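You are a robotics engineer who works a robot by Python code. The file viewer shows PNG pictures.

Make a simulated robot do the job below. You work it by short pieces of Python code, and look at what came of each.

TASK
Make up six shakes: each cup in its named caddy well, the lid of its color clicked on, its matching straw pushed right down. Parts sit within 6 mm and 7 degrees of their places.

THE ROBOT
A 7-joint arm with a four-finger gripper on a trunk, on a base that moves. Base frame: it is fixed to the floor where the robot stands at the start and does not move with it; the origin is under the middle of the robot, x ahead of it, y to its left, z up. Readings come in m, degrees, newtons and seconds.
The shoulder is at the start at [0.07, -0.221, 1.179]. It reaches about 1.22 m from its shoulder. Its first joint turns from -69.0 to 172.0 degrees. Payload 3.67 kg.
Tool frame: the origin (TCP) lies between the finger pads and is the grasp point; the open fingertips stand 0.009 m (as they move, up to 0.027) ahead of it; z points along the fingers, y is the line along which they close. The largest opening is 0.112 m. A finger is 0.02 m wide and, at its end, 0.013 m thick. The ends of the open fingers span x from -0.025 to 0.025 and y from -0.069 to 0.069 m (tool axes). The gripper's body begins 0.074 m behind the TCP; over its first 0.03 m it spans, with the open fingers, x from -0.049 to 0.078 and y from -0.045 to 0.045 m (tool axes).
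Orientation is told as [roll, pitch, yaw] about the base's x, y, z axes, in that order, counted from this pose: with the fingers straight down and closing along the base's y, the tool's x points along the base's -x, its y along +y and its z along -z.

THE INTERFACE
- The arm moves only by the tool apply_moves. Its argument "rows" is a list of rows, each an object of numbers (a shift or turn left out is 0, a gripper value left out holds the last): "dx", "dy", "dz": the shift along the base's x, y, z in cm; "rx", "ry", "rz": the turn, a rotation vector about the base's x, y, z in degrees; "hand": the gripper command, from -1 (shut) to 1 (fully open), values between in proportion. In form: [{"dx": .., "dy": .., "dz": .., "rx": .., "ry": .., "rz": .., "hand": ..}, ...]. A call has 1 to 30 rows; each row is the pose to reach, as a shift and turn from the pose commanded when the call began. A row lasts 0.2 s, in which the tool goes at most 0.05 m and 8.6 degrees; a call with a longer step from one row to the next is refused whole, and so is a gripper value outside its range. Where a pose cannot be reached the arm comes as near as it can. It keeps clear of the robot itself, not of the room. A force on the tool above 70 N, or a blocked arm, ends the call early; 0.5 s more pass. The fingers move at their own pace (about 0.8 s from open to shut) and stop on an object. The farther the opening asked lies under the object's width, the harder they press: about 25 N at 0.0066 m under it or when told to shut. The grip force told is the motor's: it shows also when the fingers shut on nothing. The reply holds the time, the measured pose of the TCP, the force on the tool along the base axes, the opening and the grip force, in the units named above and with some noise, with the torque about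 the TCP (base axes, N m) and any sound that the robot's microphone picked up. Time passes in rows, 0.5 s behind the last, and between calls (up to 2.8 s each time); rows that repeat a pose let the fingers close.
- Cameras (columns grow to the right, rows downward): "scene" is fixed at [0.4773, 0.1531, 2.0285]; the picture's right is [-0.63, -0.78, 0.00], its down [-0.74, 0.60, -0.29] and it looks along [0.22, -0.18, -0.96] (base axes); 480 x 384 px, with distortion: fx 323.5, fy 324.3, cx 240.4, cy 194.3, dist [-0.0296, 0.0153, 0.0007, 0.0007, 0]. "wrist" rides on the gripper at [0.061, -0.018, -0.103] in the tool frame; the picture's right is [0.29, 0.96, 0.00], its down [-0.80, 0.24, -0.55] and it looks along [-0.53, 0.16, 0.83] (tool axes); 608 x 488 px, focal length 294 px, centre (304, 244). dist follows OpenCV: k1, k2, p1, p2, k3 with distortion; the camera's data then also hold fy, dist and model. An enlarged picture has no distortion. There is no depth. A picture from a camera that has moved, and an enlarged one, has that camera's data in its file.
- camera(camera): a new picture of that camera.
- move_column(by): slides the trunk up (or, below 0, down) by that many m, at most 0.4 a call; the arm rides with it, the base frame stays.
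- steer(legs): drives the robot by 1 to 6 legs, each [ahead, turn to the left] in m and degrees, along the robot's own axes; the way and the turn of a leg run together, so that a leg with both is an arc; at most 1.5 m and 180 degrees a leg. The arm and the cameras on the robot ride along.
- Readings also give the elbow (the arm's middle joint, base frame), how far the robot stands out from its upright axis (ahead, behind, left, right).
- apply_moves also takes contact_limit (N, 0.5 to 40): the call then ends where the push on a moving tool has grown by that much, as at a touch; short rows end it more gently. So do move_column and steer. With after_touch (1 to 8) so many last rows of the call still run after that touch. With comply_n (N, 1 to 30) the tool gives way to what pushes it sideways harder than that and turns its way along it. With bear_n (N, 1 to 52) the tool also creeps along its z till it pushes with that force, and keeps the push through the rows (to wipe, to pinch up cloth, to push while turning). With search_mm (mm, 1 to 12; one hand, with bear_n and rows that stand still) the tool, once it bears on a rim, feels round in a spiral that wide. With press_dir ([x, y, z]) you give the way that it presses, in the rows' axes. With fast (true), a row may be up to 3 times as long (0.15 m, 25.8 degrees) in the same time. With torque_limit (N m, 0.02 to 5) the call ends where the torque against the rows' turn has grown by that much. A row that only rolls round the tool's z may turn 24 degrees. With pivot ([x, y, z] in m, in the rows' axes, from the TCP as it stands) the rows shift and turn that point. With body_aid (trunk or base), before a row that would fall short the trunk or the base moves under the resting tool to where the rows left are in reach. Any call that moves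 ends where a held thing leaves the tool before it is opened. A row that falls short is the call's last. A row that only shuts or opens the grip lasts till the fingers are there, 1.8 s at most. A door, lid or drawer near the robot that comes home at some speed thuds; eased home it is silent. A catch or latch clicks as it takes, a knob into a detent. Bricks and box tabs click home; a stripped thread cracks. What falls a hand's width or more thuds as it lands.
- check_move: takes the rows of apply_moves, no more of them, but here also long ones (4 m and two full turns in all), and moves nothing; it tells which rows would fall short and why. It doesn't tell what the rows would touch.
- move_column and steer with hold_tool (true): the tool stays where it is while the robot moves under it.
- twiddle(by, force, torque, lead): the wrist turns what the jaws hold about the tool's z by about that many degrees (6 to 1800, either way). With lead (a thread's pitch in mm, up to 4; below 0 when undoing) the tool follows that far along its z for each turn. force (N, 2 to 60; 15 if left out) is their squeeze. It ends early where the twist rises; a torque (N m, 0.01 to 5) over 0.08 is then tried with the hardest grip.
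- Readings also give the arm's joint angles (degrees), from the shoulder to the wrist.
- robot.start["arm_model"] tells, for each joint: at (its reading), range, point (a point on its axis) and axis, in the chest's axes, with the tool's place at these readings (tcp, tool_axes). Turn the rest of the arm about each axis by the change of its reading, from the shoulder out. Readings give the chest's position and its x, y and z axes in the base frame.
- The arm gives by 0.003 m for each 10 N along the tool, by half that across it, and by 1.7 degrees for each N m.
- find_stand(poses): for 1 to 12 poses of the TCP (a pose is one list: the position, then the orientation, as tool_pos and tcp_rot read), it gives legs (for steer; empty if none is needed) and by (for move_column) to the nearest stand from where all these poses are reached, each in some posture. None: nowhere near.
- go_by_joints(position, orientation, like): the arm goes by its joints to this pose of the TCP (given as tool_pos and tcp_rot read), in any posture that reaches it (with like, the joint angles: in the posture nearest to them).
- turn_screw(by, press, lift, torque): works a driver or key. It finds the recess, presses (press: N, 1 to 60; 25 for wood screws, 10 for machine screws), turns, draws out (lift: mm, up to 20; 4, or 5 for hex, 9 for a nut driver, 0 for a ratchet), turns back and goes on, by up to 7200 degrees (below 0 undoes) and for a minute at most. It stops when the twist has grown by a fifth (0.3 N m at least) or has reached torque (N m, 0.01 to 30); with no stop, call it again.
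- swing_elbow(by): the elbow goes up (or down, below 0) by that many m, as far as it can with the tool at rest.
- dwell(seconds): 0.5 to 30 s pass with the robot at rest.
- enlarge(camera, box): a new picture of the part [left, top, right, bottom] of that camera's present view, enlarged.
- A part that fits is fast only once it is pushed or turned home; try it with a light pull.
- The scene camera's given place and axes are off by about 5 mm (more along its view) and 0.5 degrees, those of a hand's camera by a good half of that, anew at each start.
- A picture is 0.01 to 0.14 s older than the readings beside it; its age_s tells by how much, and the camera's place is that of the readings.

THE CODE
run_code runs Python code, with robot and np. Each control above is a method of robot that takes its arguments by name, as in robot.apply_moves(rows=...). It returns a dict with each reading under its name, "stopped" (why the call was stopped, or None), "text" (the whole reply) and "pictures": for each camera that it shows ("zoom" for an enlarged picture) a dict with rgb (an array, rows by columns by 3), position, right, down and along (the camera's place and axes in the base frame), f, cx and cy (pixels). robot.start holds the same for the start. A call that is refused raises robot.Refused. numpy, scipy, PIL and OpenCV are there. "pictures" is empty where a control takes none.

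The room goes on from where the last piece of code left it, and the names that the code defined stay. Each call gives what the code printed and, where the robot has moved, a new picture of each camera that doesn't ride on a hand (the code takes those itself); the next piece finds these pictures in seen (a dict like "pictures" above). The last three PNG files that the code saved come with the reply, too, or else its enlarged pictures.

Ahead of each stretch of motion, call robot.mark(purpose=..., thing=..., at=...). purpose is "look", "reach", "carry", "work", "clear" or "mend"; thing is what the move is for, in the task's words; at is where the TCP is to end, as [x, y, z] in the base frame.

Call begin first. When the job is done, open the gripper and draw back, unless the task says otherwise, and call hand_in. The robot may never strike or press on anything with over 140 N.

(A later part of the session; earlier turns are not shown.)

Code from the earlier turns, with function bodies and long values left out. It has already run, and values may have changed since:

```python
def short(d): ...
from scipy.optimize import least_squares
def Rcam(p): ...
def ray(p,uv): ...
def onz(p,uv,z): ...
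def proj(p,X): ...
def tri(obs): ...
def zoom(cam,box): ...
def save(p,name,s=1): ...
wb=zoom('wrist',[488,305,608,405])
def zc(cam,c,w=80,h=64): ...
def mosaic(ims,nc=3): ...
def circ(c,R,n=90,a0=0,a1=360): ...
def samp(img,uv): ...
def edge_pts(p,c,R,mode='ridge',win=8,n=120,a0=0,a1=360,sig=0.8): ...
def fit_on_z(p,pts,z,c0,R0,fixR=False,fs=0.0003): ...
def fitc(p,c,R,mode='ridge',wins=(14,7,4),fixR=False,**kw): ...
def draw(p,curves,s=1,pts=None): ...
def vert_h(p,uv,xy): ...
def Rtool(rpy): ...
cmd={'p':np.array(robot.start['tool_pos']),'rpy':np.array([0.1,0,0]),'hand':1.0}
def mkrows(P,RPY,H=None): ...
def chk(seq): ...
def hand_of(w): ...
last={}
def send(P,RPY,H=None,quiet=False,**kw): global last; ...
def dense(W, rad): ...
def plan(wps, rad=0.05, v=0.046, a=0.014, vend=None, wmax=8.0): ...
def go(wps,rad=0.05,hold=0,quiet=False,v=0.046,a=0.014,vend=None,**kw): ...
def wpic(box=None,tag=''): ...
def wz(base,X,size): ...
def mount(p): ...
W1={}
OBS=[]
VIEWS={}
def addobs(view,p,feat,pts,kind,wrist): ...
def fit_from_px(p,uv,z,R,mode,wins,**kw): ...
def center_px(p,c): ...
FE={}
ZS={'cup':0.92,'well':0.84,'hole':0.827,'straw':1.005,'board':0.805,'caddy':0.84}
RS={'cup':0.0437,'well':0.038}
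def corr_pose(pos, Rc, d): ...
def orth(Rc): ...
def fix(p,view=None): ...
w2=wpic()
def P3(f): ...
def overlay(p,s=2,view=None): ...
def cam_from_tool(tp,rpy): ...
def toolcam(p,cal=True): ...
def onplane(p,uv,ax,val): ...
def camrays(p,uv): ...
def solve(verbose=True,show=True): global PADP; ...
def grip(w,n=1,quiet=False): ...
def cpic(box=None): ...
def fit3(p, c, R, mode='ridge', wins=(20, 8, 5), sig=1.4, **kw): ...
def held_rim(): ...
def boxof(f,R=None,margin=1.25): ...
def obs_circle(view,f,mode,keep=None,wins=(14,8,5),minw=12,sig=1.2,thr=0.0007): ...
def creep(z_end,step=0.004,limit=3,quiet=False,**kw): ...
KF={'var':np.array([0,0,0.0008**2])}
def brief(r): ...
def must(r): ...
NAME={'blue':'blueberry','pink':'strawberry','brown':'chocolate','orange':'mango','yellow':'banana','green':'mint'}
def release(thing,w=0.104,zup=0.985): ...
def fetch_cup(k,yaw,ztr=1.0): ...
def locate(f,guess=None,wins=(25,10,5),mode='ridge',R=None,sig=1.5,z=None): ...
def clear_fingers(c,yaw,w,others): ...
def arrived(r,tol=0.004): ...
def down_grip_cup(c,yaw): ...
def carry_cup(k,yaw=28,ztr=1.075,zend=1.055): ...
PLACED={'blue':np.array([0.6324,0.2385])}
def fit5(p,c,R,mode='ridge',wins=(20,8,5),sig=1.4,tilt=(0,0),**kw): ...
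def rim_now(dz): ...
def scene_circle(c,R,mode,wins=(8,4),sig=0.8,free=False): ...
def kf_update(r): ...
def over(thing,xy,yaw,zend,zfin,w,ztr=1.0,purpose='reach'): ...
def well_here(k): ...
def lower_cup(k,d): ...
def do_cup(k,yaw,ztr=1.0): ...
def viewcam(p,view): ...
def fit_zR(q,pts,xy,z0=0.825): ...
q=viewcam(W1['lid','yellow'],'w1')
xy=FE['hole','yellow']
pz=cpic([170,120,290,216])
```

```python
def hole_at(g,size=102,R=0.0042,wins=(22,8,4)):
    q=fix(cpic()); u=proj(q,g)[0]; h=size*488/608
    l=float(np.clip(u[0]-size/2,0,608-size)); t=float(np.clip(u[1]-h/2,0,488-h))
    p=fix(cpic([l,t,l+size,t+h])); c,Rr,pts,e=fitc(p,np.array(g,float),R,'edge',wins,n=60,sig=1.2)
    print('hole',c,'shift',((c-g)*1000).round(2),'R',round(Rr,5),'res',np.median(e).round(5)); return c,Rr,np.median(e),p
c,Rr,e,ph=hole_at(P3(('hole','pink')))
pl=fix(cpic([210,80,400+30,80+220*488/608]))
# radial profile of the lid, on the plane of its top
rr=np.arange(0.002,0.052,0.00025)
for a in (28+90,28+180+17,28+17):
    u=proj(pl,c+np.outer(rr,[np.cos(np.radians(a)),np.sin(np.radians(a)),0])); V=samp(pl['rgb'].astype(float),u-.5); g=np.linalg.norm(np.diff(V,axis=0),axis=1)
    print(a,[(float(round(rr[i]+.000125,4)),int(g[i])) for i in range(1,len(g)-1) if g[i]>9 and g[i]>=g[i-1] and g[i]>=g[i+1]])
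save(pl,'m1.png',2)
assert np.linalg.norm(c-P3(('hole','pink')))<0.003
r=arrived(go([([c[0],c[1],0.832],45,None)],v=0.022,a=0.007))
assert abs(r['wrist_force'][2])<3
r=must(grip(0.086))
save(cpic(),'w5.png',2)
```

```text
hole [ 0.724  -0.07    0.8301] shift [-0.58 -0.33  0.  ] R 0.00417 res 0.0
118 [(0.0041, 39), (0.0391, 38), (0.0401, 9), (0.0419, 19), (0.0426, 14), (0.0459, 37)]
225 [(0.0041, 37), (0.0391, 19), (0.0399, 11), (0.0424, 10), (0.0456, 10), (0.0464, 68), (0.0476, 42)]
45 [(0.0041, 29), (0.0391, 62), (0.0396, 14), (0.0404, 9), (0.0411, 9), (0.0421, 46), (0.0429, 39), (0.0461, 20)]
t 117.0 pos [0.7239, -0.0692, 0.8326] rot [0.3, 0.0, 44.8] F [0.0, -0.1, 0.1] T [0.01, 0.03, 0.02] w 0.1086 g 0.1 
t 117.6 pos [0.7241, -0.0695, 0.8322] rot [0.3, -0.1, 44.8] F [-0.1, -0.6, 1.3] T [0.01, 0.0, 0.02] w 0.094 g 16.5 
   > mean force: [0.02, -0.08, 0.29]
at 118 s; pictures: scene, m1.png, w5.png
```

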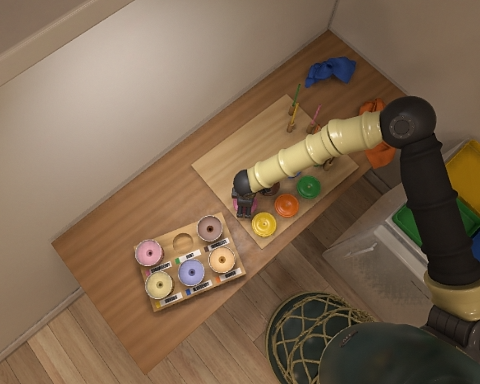

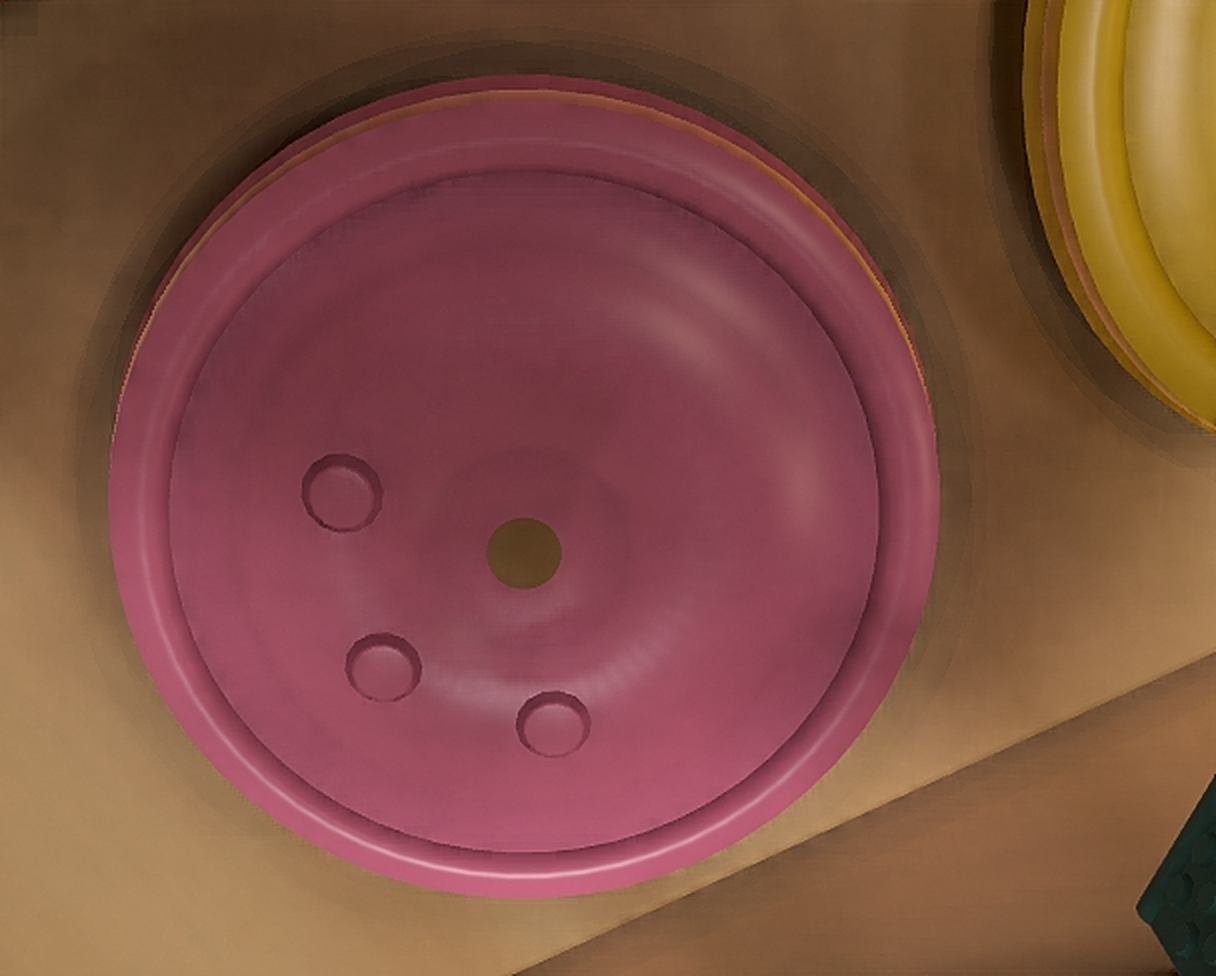

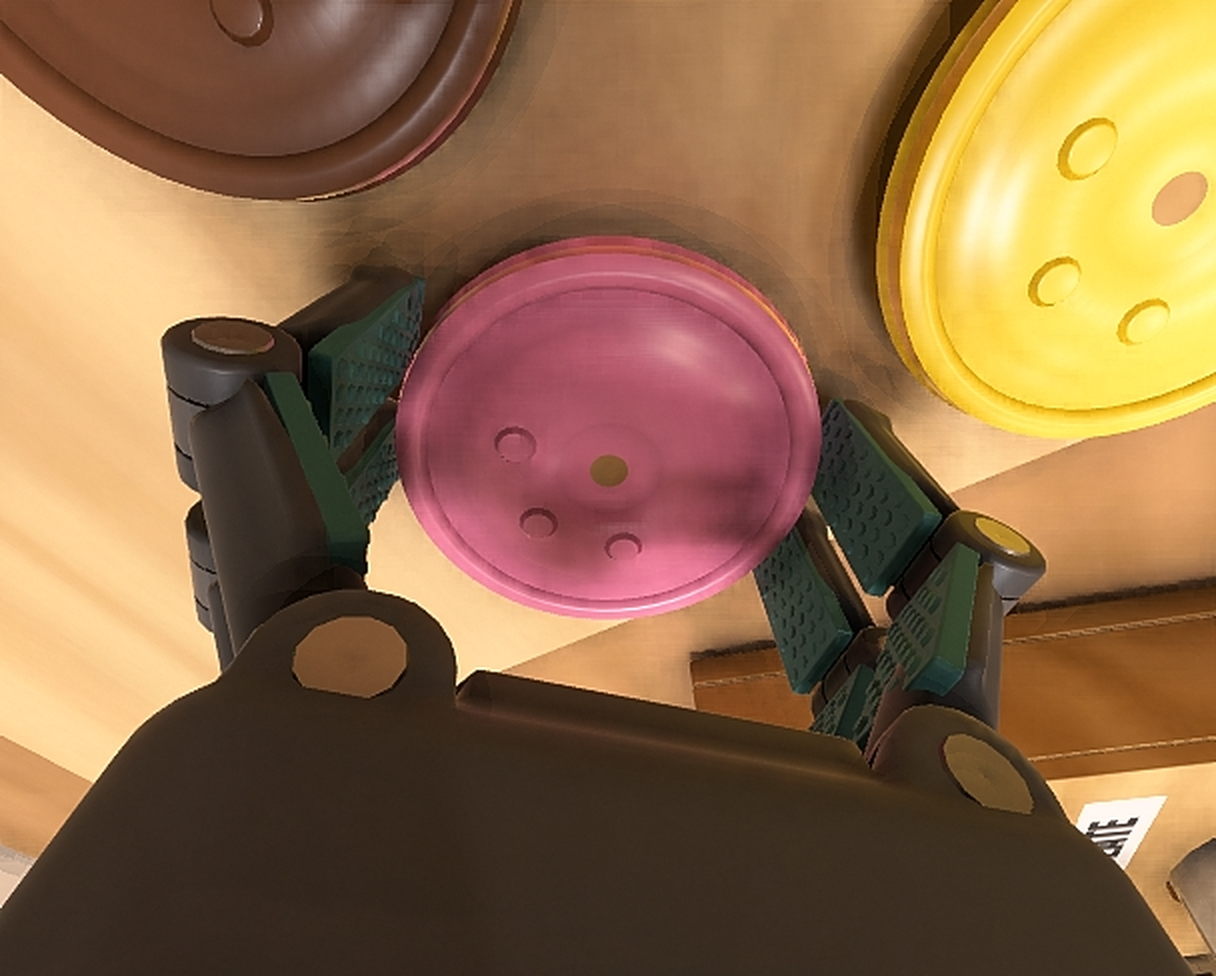

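```python
ZS['pcup']=0.9290; RS['pcup']=RS['cup']
def scene_cups(ks):
    for k in ks:
        c,e,q=scene_circle(np.r_[PLACED[k],ZS['pcup']],RS['cup'],'ridge'); cf=fit3(q,c,RS['cup'],'ridge',(4,),0.8)[0]
        FE['pcup',k]=c[:2].copy(); print(k,c,'vs well',((c[:2]-FE['well',k])*1000).round(2),'free z',cf[2].round(4),round(e,5))
scene_cups(['blue','pink','brown','orange','yellow'])
for k in ('blue','pink','brown','orange','yellow'): FE.pop(('cup',k))
OBS_OLD=list(OBS)
RG=0.0391
def held_lid(dz=-0.002):
    p=fix(cpic([180,100,430,100+250*488/608]))
    h,Rr,e,_=hole_at(cmd['p']+[0,0,dz],wins=(26,10,4))
    c,t,e=fit5(p,h,RG,'edge',wins=(5,4,3),sig=1.0)
    h2=onz(p,proj(p,h)[0],c[2])
    print('lid - tcp',((c-cmd['p'])*1000).round(2),'hole',((h2-cmd['p'])*1000).round(2),'tilt',t.round(2),'res',round(e,5)); return h2-cmd['p'],t
held_lid()
def carry_lid(k,yaw=28,ztr=1.02,zend=1.0):
    p=cmd['p'].copy(); w=FE['pcup',k]
    robot.mark(purpose='carry',thing=NAME[k]+' lid',at=[w[0],w[1],0.933])
    return arrived(go([([p[0],p[1],ztr],cmd['rpy'][2],None),([w[0],w[1],ztr],yaw,None),([w[0],w[1],zend],yaw,None)],rad=[(0.09,0.06),(0.06,0.02)],v=0.044,a=0.012))
r=carry_lid('pink')
d,t=held_lid()
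save(overlay(cpic()),'w5.png')
save(zc('scene',(245,202)),'m1.png',1.5)
```

```text
blue [0.632  0.2379 0.929 ] vs well [-0.55 -0.6 ] free z 0.9273 0.00011
pink [0.7732 0.312  0.929 ] vs well [0.27 0.99] free z 0.9272 0.00012
brown [0.7102 0.1013 0.929 ] vs well [0.41 0.5 ] free z 0.9292 0.00012
orange [0.601  0.1337 0.929 ] vs well [0.12 0.19] free z 0.9284 7e-05
yellow [0.6661 0.3444 0.929 ] vs well [2.2  0.84] free z 0.9286 0.00013
hole [ 0.7238 -0.07    0.8301] shift [-0.16 -0.06  0.  ] R 0.00415 res 2e-05
lid - tcp [ 0.02 -0.39 -2.17] hole [-0.11  0.03 -2.17] tilt [-0.06  0.42] res 7e-05
t 121.5 pos [0.7724, 0.3131, 1.0001] rot [0.1, 0.2, 28.1] F [-0.8, 0.5, -0.3] T [0.0, -0.01, 0.01] w 0.094 g 24.8 
hole [0.773  0.3119 0.998 ] shift [-0.2  -0.03  0.  ] R 0.00415 res 2e-05
lid - tcp [ 0.04  0.13 -2.59] hole [ 0.06  0.22 -2.59] tilt [-0.19  1.  ] res 4e-05
at 121 s; pictures: scene, w5.png, m1.png
```

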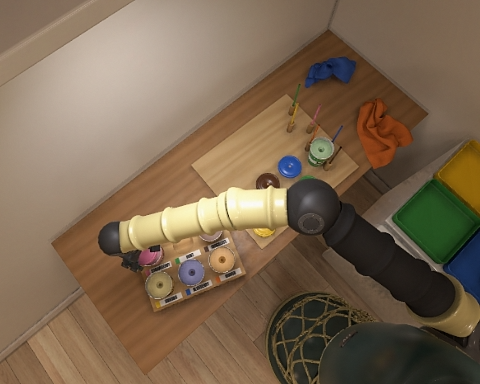

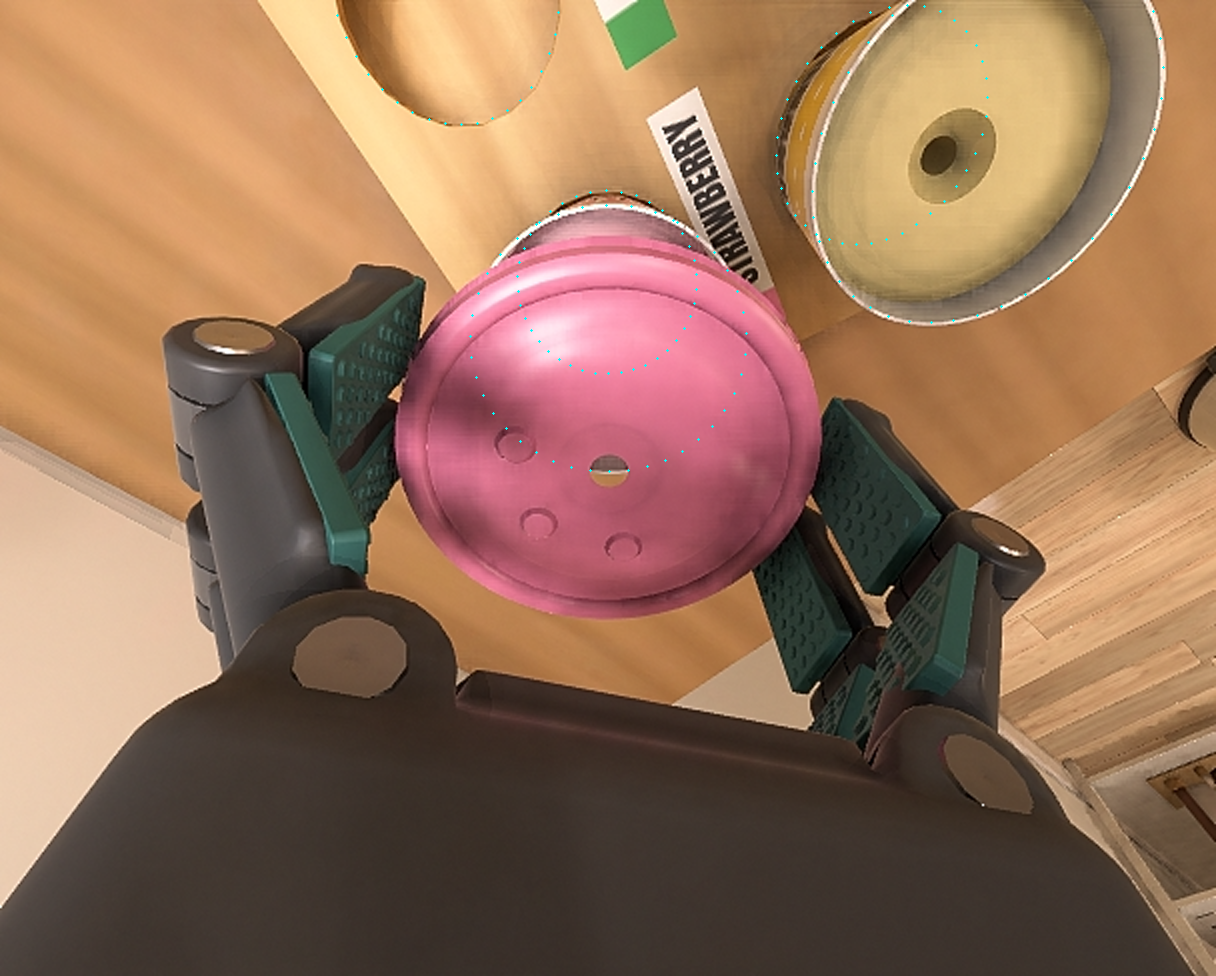

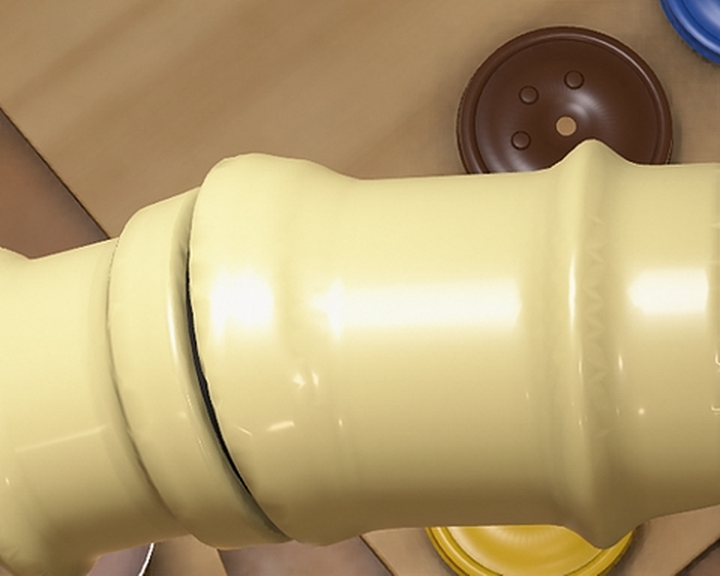

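```python
def rim_here(k,vmax=124):
    f=('pcup',k); p=fix(cpic([230,70,380,70+150*488/608])); c=P3(f); R=RS['cup']; base=fix(cpic()); a=cmd['rpy'][2]+180-16
    for w in (22,10,6):
        pts,ww=edge_pts(p,c,R,'ridge',w,n=60,a0=a-38,a1=a+38,sig=2.0); ok=ww>10
        pts=pts[ok]; c,R,e=fit_on_z(p,pts,c[2],c,R,True,fs=0.001 if w>10 else 0.0003)
    print('rim',k,'shift',((c-P3(f))*1000).round(2),np.median(e).round(5),len(pts))
    return c[:2],draw(p,[circ(c,R,80)],pts=pts),np.median(e)
w,im,e=rim_here('pink'); save(im,'m1.png',1.5)
print(fit5(fix(cpic(boxof(('pcup','yellow')))),P3(('pcup','yellow')),RS['cup'],wins=(12,8,5)))
locate(('well','green'),wins=(12,8,5),mode='edge');
```

```text
rim pink shift [-0.32  1.04  0.  ] 0.0001 46
(array([0.6662, 0.345 , 0.9288]), array([-0.0574,  0.1415]), np.float64(4.412143181227457e-05))
('well', 'green') at [0.7414 0.2069 0.8565] shift mm [-0.1  0.9 -0.1] res 0.00013 inl 1.0 58
at 121 s; pictures: m1.png
```

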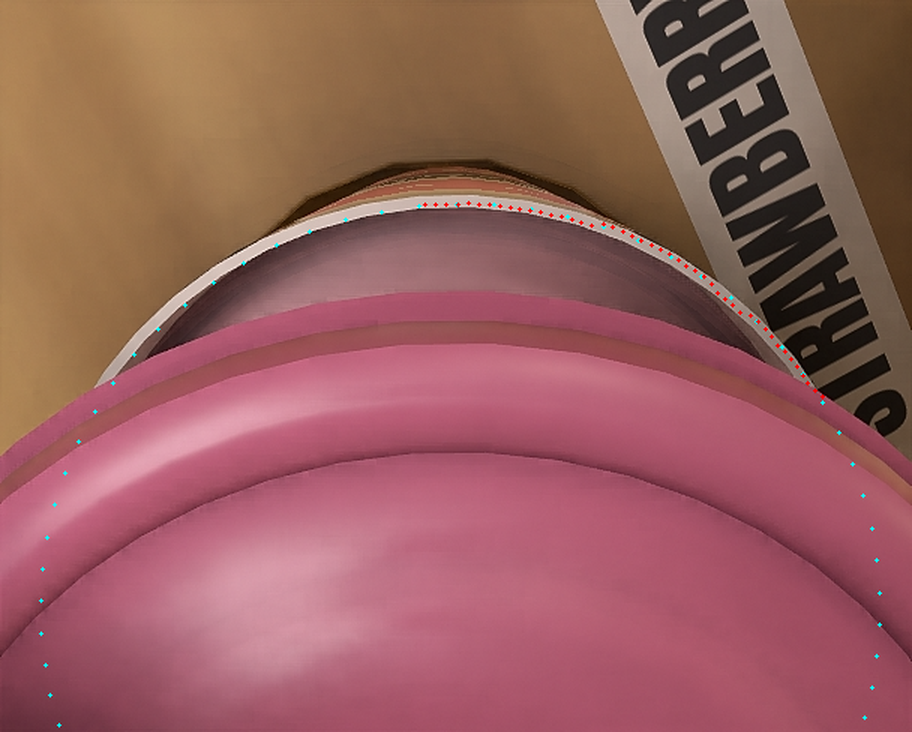

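```python
def rim_here(k):
    f=('pcup',k); p=fix(cpic([230,70,380,70+150*488/608])); c=P3(f); R=RS['cup']; a=cmd['rpy'][2]+180+16
    for w in (22,12,8):
        pts,ww=edge_pts(p,c,R,'ridge',w,n=60,a0=a-42,a1=a+42,sig=3.0); ok=ww>4
        pts=pts[ok]; c,R,e=fit_on_z(p,pts,c[2],c,R,True,fs=0.001 if w>12 else 0.0003)
    print('rim',k,'shift',((c-P3(f))*1000).round(2),np.median(e).round(5),len(pts))
    return c[:2],draw(p,[circ(c,R,80)],pts=pts),np.median(e)
w,im,e=rim_here('pink'); save(im,'m1.png',1.5)
assert np.linalg.norm(w-FE['pcup','pink'])<0.002
xy=w-d[:2]
r=arrived(go([([xy[0],xy[1],0.948],28,None)],v=0.022,a=0.007,hold=1))
assert abs(r['wrist_force'][2])<2.5
r=creep(0.926,step=0.003,limit=4)
held_lid()
save(overlay(cpic()),'w5.png')
```

```text
rim pink shift [-0.07  0.46  0.  ] 4e-05 60
t 123.0 pos [0.7746, 0.313, 0.9485] rot [0.0, 0.2, 28.1] F [-0.1, 0.6, 0.9] T [0.0, 0.01, 0.0] w 0.094 g 24.4 
t 125.0 pos [0.7725, 0.3123, 0.9346] rot [0.5, 0.3, 28.1] F [-1.2, 0.5, 0.3] T [0.12, 0.13, 0.08] w 0.094 g 24.4 STOP
   > heard: snap
   > stopped in row 7: the force on the tool changed by as much as was asked; the commanded pose now lies on the row's line, as far along as the tool got
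hole [0.773  0.3122 0.9326] shift [-0.19 -0.04  0.  ] R 0.00413 res 2e-05
lid - tcp [ 0.06  0.17 -2.65] hole [ 0.1   0.24 -2.65] tilt [-0.15  0.92] res 4e-05
at 125 s; pictures: scene, m1.png, w5.png
```

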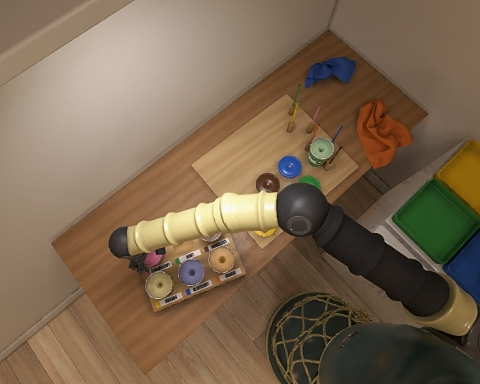

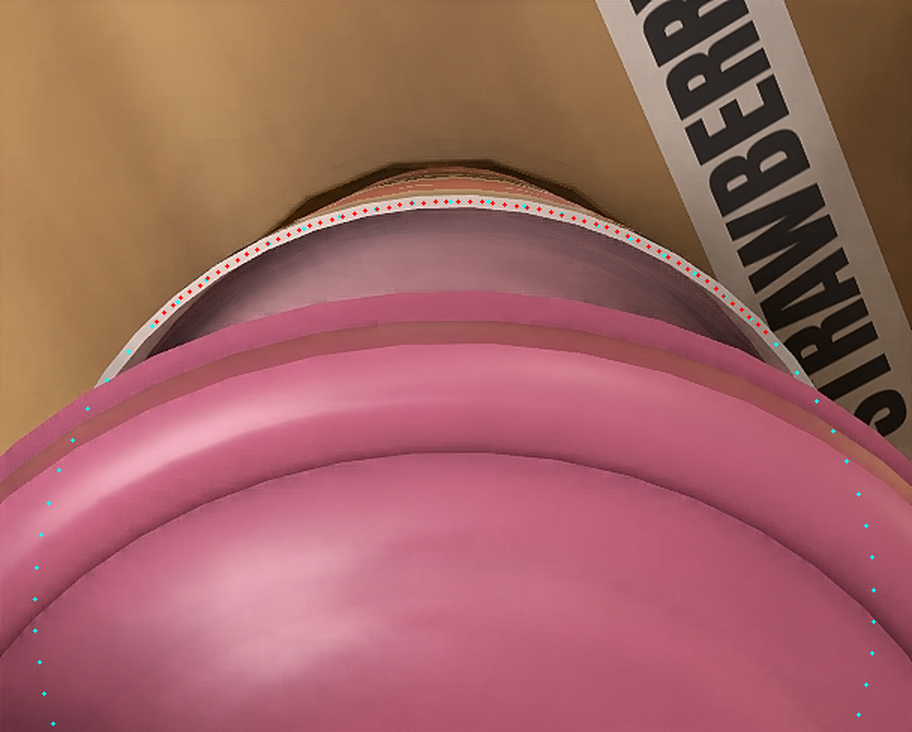

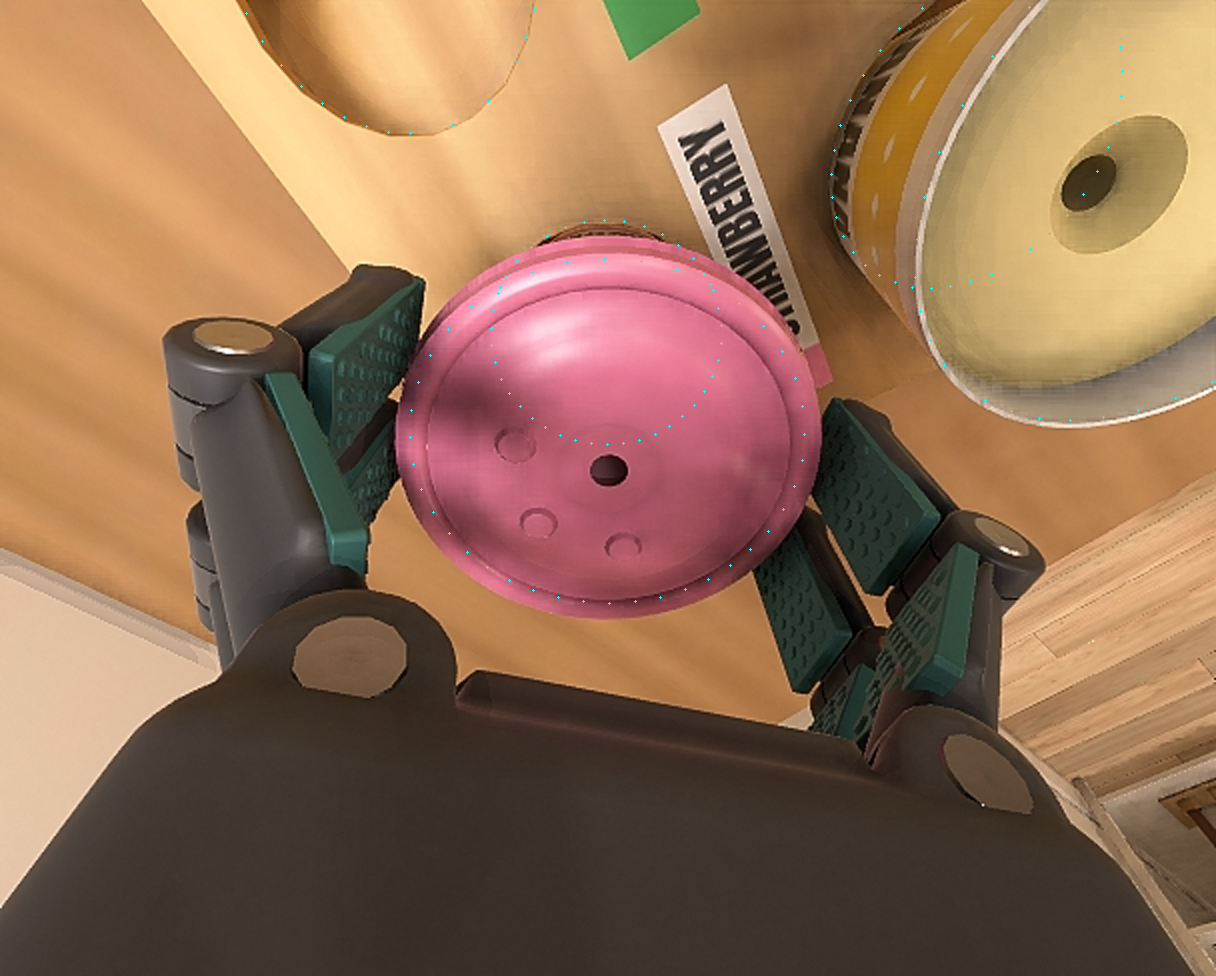

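```python
KF['var'][2]=0.0008**2
robot.mark(purpose='work',thing='strawberry lid',at=[float(x) for x in cmd['p']])
p=cmd['p'].copy(); rp=cmd['rpy'].copy()
r=send([p+[0,0,-0.0015],p+[0,0,-0.003],p+[0,0,-0.003],p+[0,0,-0.003]],[rp]*4)
held_lid()
r=send([p,p+[0,0,0.003],p+[0,0,0.003],p+[0,0,0.003],p+[0,0,0.003]],[rp]*5)
held_lid()
```

```text
t 125.8 pos [0.7725, 0.3121, 0.9345] rot [0.5, 0.2, 28.1] F [-1.7, -0.6, 6.3] T [0.1, 0.04, -0.02] w 0.094 g 24.8 
   > mean force: [-1.45, -0.05, 6.49]
hole [0.773  0.3121 0.9296] shift [-0.18 -0.05  0.  ] R 0.00414 res 2e-05
lid - tcp [ 0.04  0.12 -2.52] hole [ 0.05  0.17 -2.52] tilt [0.01 0.89] res 4e-05
t 126.9 pos [0.7722, 0.3135, 0.9362] rot [-0.1, 0.0, 28.1] F [-1.2, -0.1, -3.4] T [0.02, -0.01, -0.02] w 0.094 g 24.5 
   > mean force: [-0.56, -0.25, -3.69]
hole [0.773  0.3121 0.9356] shift [-0.18 -0.08  0.  ] R 0.00413 res 2e-05
lid - tcp [ 0.06  0.12 -2.6 ] hole [ 0.09  0.18 -2.6 ] tilt [0.21 0.66] res 4e-05
at 127 s; pictures: scene, 303_zoom.png, 305_zoom.png, 307_zoom.png
```

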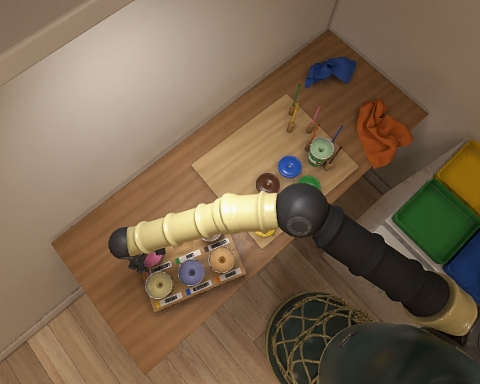

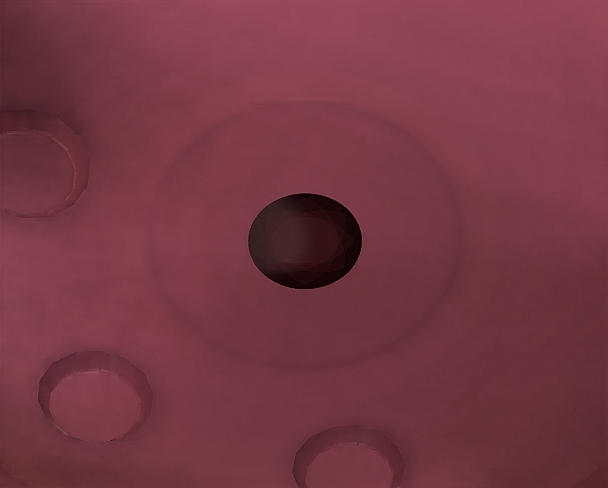

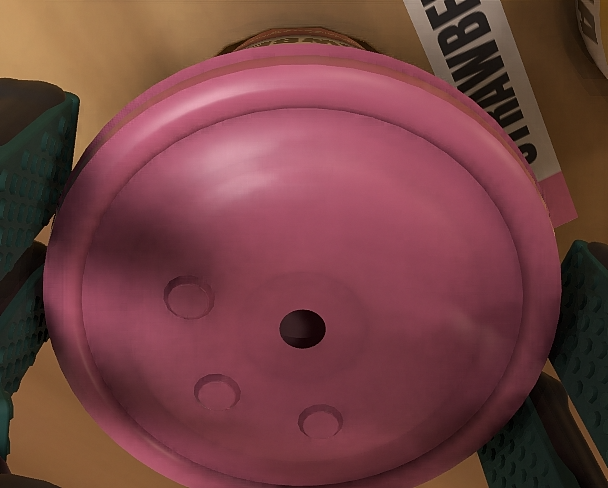

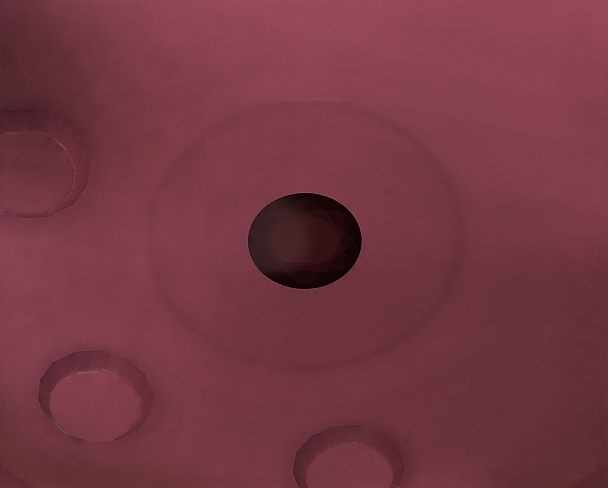

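```python
def set_back_release(thing,p,w=0.106):
    robot.mark(purpose='clear',thing=thing,at=[float(p[0]),float(p[1]),1.0])
    rp=cmd['rpy'].copy()
    return must(send([p,p,p],[rp]*3,[cmd['hand'],cmd['hand'],hand_of(w)]))
def pick_lid(k,yaw=45,ztr=0.99):
    r=over(NAME[k]+' lid',FE['hole',k],yaw,0.895,0.832,0.110,ztr=ztr)
    c,Rr,e,_=hole_at(P3(('hole',k)))
    if not(np.linalg.norm(c-P3(('hole',k)))<0.003 and abs(Rr-0.00415)<0.0003 and e<0.0001):
        save(overlay(cpic()),'w5.png'); raise RuntimeError('lid not where expected')
    r=arrived(go([([c[0],c[1],0.832],yaw,None)],v=0.022,a=0.007))
    assert abs(r['wrist_force'][2])<3
    r=must(grip(0.086)); assert 0.091<r['width']<0.097
def fit_lid(k,yaw=28,**kw):
    r=carry_lid(k,yaw,**kw); d,t=held_lid(); assert np.abs(t).max()<2.5 and np.abs(d[:2]).max()<0.002
    w,im,e=rim_here(k)
    if not(np.linalg.norm(w-FE['pcup',k])<0.0025 and e<0.0002):
        save(overlay(cpic()),'w5.png'); save(im,'m1.png'); raise RuntimeError('cup not where expected')
    xy=w-d[:2]; z0=0.932-d[2]
    r=arrived(go([([xy[0],xy[1],z0+0.010],yaw,None)],v=0.022,a=0.007)); assert abs(r['wrist_force'][2])<2.5
    robot.mark(purpose='work',thing=NAME[k]+' lid',at=[float(xy[0]),float(xy[1]),float(z0)])
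    r=creep(z0-0.010,step=0.003,limit=9); KF['var'][2]=0.0008**2
    snap='snap' in r['text']
    p=cmd['p'].copy(); rp=cmd['rpy'].copy()
    r=must(send([p+[0,0,0.003]]*4,[rp]*4))
    print('snap',snap,'pull',r.get('mean force'))
    save(overlay(cpic()),'w5.png')
    assert snap and r['mean force'][2]<-2.5
    return p
set_back_release('strawberry lid',p)
pick_lid('yellow'); p=fit_lid('yellow')
```

```text
t 127.8 pos [0.7736, 0.3136, 0.9338] rot [-0.1, 0.1, 28.1] F [-0.6, -0.4, 0.6] T [-0.01, 0.01, 0.0] w 0.1056 g 0.0 
   > mean force: [-0.53, 0.08, -0.29]
t 131.4 pos [0.6144, -0.0702, 0.8932] rot [-0.1, 0.1, 44.7] F [-0.2, -0.1, -0.4] T [0.0, 0.02, -0.02] w 0.1075 g 0.1 
hole [ 0.6139 -0.07    0.8301] shift [-0.82  1.03  0.  ] R 0.00418 res 0.0
t 132.9 pos [0.6135, -0.0695, 0.8326] rot [-0.2, 0.1, 44.7] F [0.0, -0.6, 0.2] T [-0.02, -0.01, -0.01] w 0.1075 g 0.0 
t 134.0 pos [0.6137, -0.0695, 0.834] rot [-0.2, 0.1, 44.7] F [-1.4, -0.8, 3.0] T [-0.03, -0.06, -0.01] w 0.094 g 24.9 
   > mean force: [-0.26, -0.23, 1.0]
t 137.7 pos [0.666, 0.3448, 0.9996] rot [0.0, -0.1, 28.1] F [-0.6, 0.1, -0.2] T [0.04, -0.01, -0.02] w 0.094 g 24.5 
hole [0.6662 0.3442 0.9979] shift [ 0.07 -0.2   0.  ] R 0.00415 res 2e-05
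lid - tcp [ 0.52  0.2  -3.03] hole [ 0.53  0.25 -3.03] tilt [ 0.69 -0.73] res 3e-05
rim yellow shift [-0.71  1.15  0.  ] 3e-05 60
t 139.3 pos [0.6657, 0.3459, 0.9454] rot [0.0, -0.1, 28.1] F [0.2, -0.6, -0.4] T [-0.03, -0.03, 0.02] w 0.094 g 24.2 
t 141.2 pos [0.6649, 0.3445, 0.9344] rot [-0.8, -0.1, 28.0] F [0.2, -1.3, 2.1] T [-0.3, -0.15, 0.01] w 0.094 g 24.5 STOP
   > heard: snap
   > stopped in row 7: the force on the tool changed by as much as was asked; the commanded pose now lies on the row's line, as far along as the tool got
t 142.0 pos [0.6663, 0.3465, 0.9359] rot [0.1, -0.1, 28.0] F [-0.6, -0.7, -4.3] T [-0.11, 0.03, -0.01] w 0.094 g 24.5 
   > mean force: [-0.42, -0.92, -3.13]
snap True pull [-0.42, -0.92, -3.13]
at 142 s; pictures: scene, w5.png
```

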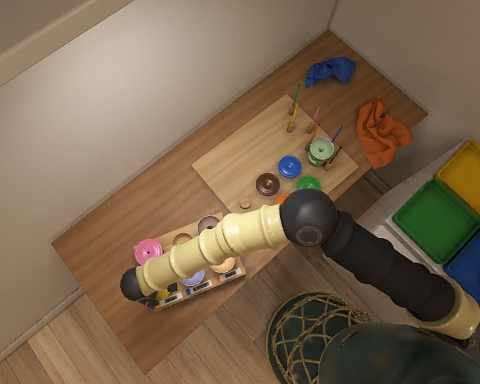

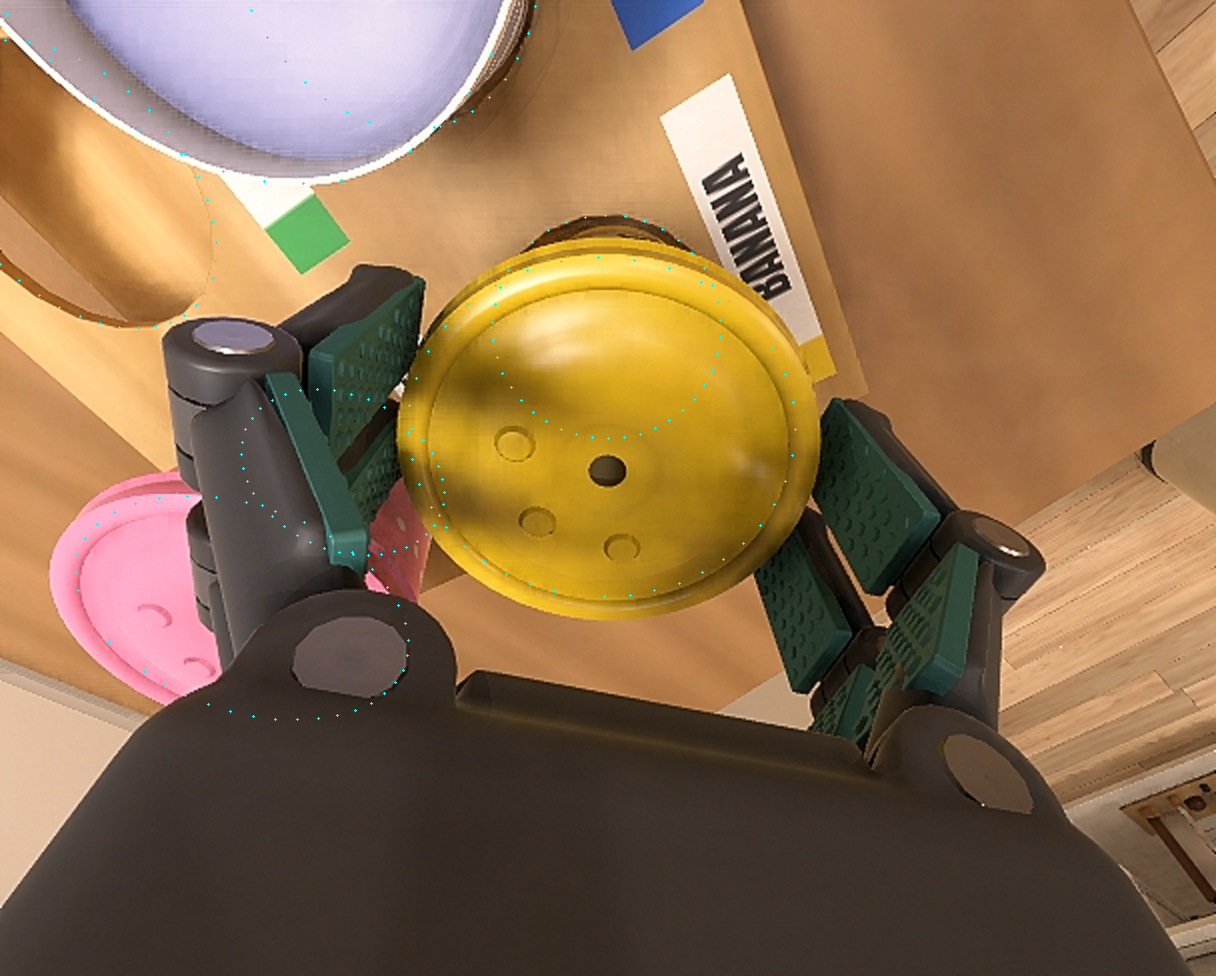

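```python
set_back_release('banana lid',p)
pick_lid('brown'); p=fit_lid('brown')
```

```text
t 142.9 pos [0.6637, 0.3467, 0.9332] rot [0.2, -0.2, 28.0] F [-0.2, 0.2, 0.1] T [-0.01, 0.0, 0.02] w 0.1057 g 0.0 
   > mean force: [-0.45, 0.37, -0.13]
t 147.2 pos [0.7249, -0.1836, 0.8937] rot [-0.1, 0.0, 44.7] F [0.0, 0.7, 0.8] T [0.04, 0.02, -0.02] w 0.1109 g 0.2 
hole [ 0.7255 -0.1835  0.8301] shift [-0.44  1.02  0.  ] R 0.0042 res 0.0
t 148.9 pos [0.7262, -0.1826, 0.8323] rot [-0.1, 0.0, 44.7] F [-0.1, -0.6, -0.5] T [-0.01, -0.01, 0.03] w 0.1109 g 0.0 
t 150.0 pos [0.726, -0.183, 0.8322] rot [-0.1, 0.0, 44.7] F [0.5, 0.6, 0.7] T [0.02, 0.0, 0.02] w 0.0938 g 24.3 
   > mean force: [-0.11, 0.16, 0.29]
t 153.1 pos [0.7113, 0.1022, 0.9997] rot [0.1, 0.0, 28.0] F [-0.3, 0.2, -0.3] T [0.0, 0.01, -0.02] w 0.0938 g 24.2 
hole [0.7096 0.101  0.9979] shift [-0.62 -0.25  0.  ] R 0.00419 res 0.0
lid - tcp [-1.63 -0.52 -0.79] hole [-1.16 -0.78 -0.79] tilt [0.13 0.71] res 7e-05
rim brown shift [-0.61 -0.34  0.  ] 3e-05 60
t 154.9 pos [0.7118, 0.1031, 0.9434] rot [0.2, 0.0, 28.1] F [0.0, 0.3, 1.1] T [-0.01, -0.03, 0.0] w 0.0938 g 24.9 
t 156.7 pos [0.7114, 0.1027, 0.9322] rot [0.2, -0.1, 28.1] F [-1.2, 0.6, 1.9] T [0.01, -0.04, -0.04] w 0.0936 g 24.2 STOP
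   > heard: snap
   > stopped in row 6: the force on the tool changed by as much as was asked; the commanded pose now lies on the row's line, as far along as the tool got
t 157.6 pos [0.7115, 0.1032, 0.9346] rot [0.2, 0.0, 28.1] F [0.8, 0.5, -4.0] T [-0.01, -0.03, -0.04] w 0.0938 g 24.4 
   > mean force: [-0.57, -0.1, -3.18]
snap True pull [-0.57, -0.1, -3.18]
at 158 s; pictures: scene, w5.png
```

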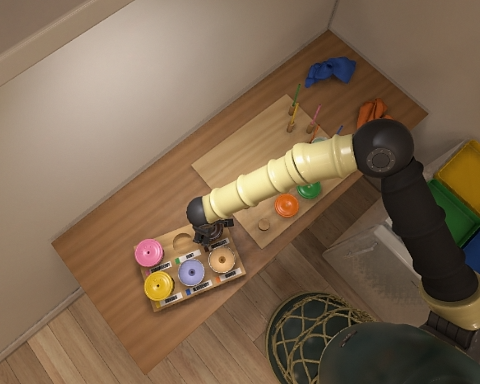

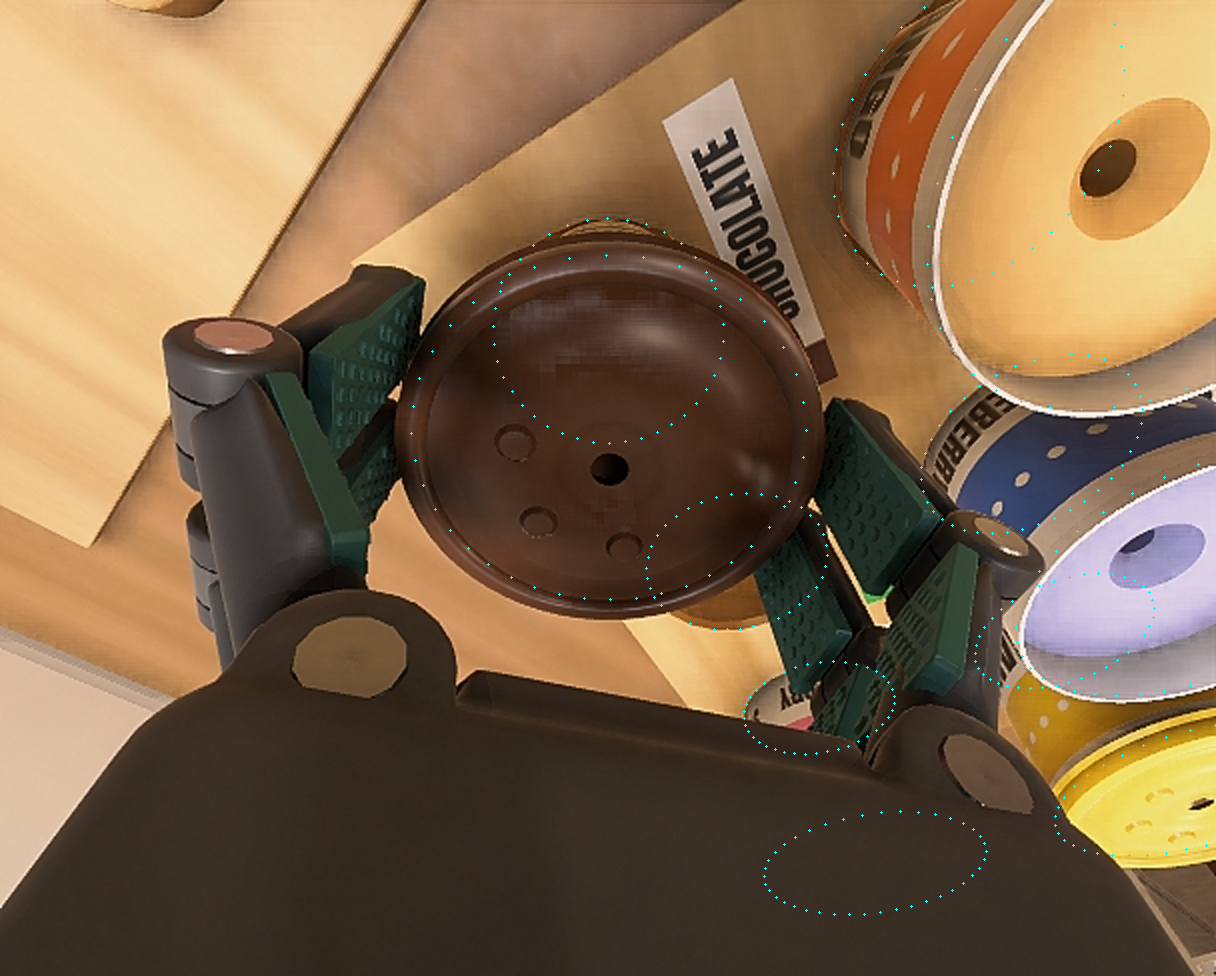

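```python
set_back_release('chocolate lid',p)
pick_lid('orange'); p=fit_lid('orange')
```

```text
t 158.5 pos [0.7102, 0.1029, 0.932] rot [0.3, 0.0, 28.1] F [0.6, -0.4, -0.6] T [0.0, 0.02, 0.0] w 0.1052 g 0.0 
   > mean force: [-0.04, -0.06, -0.43]
t 161.6 pos [0.6158, -0.1842, 0.8961] rot [0.0, 0.0, 44.9] F [0.4, -0.2, 0.8] T [0.03, 0.0, -0.01] w 0.1096 g 0.2 
hole [ 0.6157 -0.1853  0.8301] shift [-0.44  0.57  0.  ] R 0.00417 res 0.0
t 163.1 pos [0.6164, -0.1852, 0.8325] rot [0.0, 0.0, 44.9] F [0.6, -0.1, -0.5] T [0.0, 0.04, 0.0] w 0.1096 g 0.0 
t 163.7 pos [0.6165, -0.1856, 0.8322] rot [0.0, 0.0, 44.9] F [0.1, -0.4, 0.1] T [0.01, 0.05, 0.0] w 0.0938 g 17.3 
   > mean force: [-0.26, 0.24, 0.43]
t 167.1 pos [0.601, 0.1364, 0.9999] rot [0.1, 0.1, 28.0] F [0.2, -0.9, -0.8] T [-0.01, 0.04, 0.01] w 0.0938 g 24.4 
hole [0.6011 0.1342 0.998 ] shift [0.13 0.45 0.  ] R 0.00422 res 2e-05
lid - tcp [-0.43 -0.31 -0.52] hole [-0.54 -0.21 -0.52] tilt [0.15 0.02] res 0.00016
rim orange shift [-0.46 -0.32  0.  ] 4e-05 60
t 168.8 pos [0.6013, 0.1351, 0.9421] rot [0.1, 0.1, 28.0] F [0.3, -0.2, -1.3] T [0.03, 0.02, 0.01] w 0.0938 g 24.5 
t 170.6 pos [0.6003, 0.1355, 0.9316] rot [0.5, -0.1, 28.1] F [-0.3, 0.4, 2.6] T [0.2, 0.17, -0.01] w 0.0938 g 24.6 STOP
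   > heard: snap
   > stopped in row 6: the force on the tool changed by as much as was asked; the commanded pose now lies on the row's line, as far along as the tool got
t 171.4 pos [0.6013, 0.1333, 0.9327] rot [0.1, -0.1, 28.0] F [-0.3, 0.0, -3.7] T [0.0, -0.02, -0.01] w 0.0938 g 24.9 
   > mean force: [-0.41, 0.29, -3.08]
snap True pull [-0.41, 0.29, -3.08]
at 171 s; pictures: scene, w5.png
```

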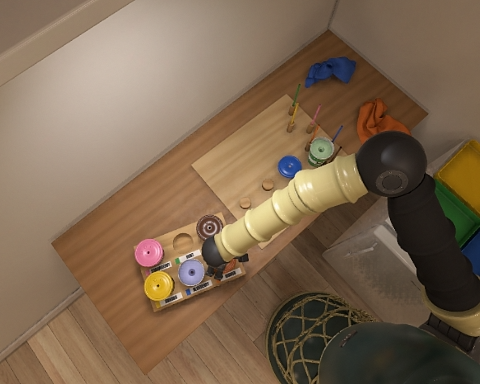

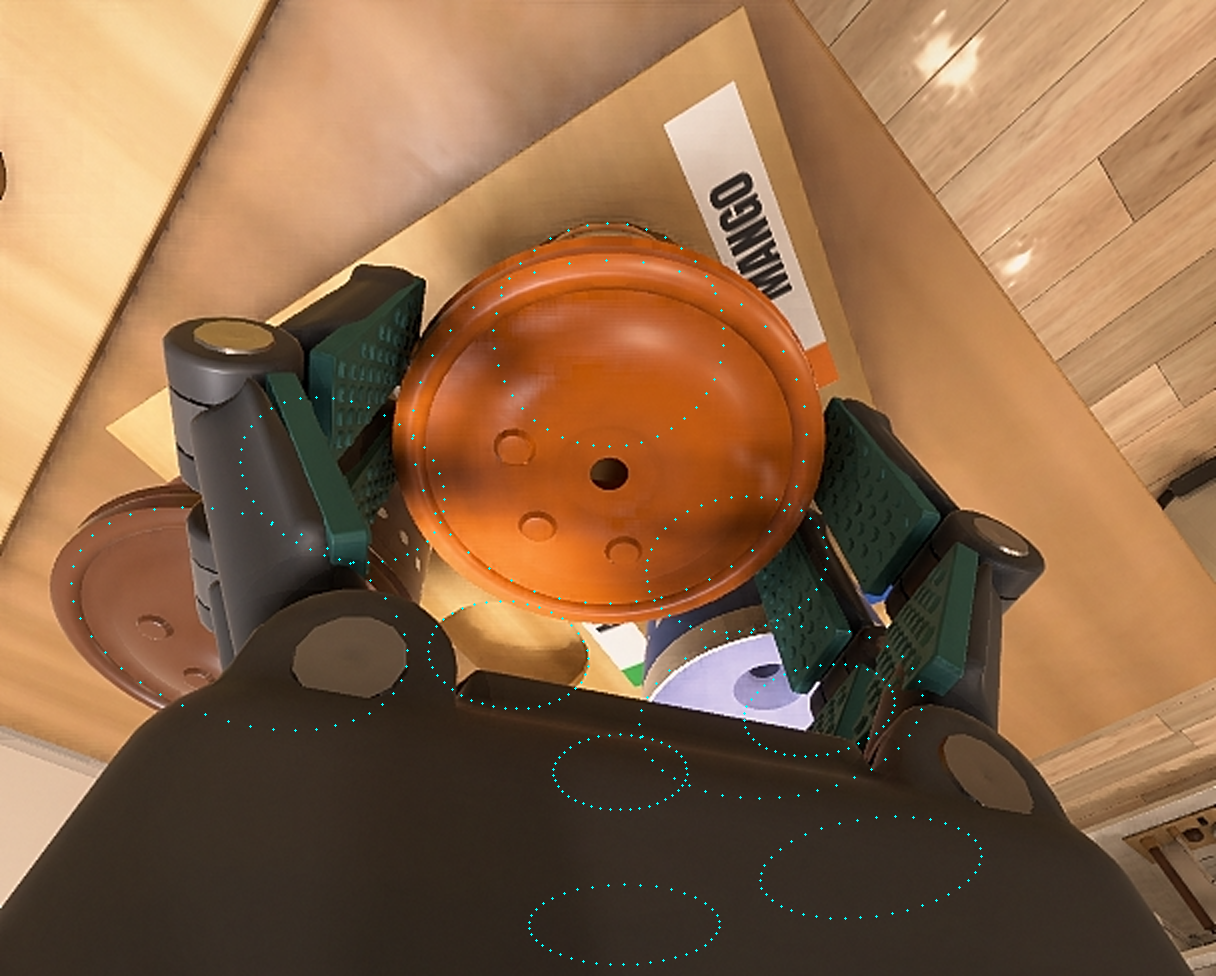

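```python
set_back_release('mango lid',p)
SX=0.015
def tcp_for(xy,yaw): return np.array(xy[:2])-Rtool([0,0,yaw])[:2,0]*SX
def over_straw(k,yaw=28,ztr=1.08):
    xy=tcp_for(FE['straw',k],yaw); p=cmd['p'].copy()
    robot.mark(purpose='reach',thing=NAME[k]+' straw',at=[float(xy[0]),float(xy[1]),1.0])
    return arrived(go([([p[0],p[1],ztr],cmd['rpy'][2],None),([xy[0],xy[1],ztr],yaw,0.034),([xy[0],xy[1],1.055],yaw,0.034)],rad=[(0.05,0.07),(0.06,0.025)],v=0.044,a=0.012))
r=over_straw('orange')
save(overlay(cpic()),'w5.png')
q=fix(cpic()); u=proj(q,P3(('straw','orange')))[0]; print(u)
pz=cpic([u[0]-60,u[1]-65,u[0]+60,u[1]-65+120*488/608]); save(draw(fix(pz),[circ(P3(('straw','orange')),.004,12)],2),'m1.png')
```

```text
t 172.3 pos [0.6013, 0.1345, 0.932] rot [0.0, -0.3, 28.1] F [0.0, 1.0, -0.3] T [0.0, -0.01, 0.01] w 0.1057 g 0.0 
   > mean force: [-0.16, 0.21, -0.66]
t 177.0 pos [0.7579, -0.4077, 1.0543] rot [-0.1, -0.2, 28.1] F [-1.0, 0.5, 0.5] T [0.03, 0.01, 0.01] w 0.0344 g 0.1 
[312.2373 168.1762]
at 177 s; pictures: scene, w5.png, m1.png
```

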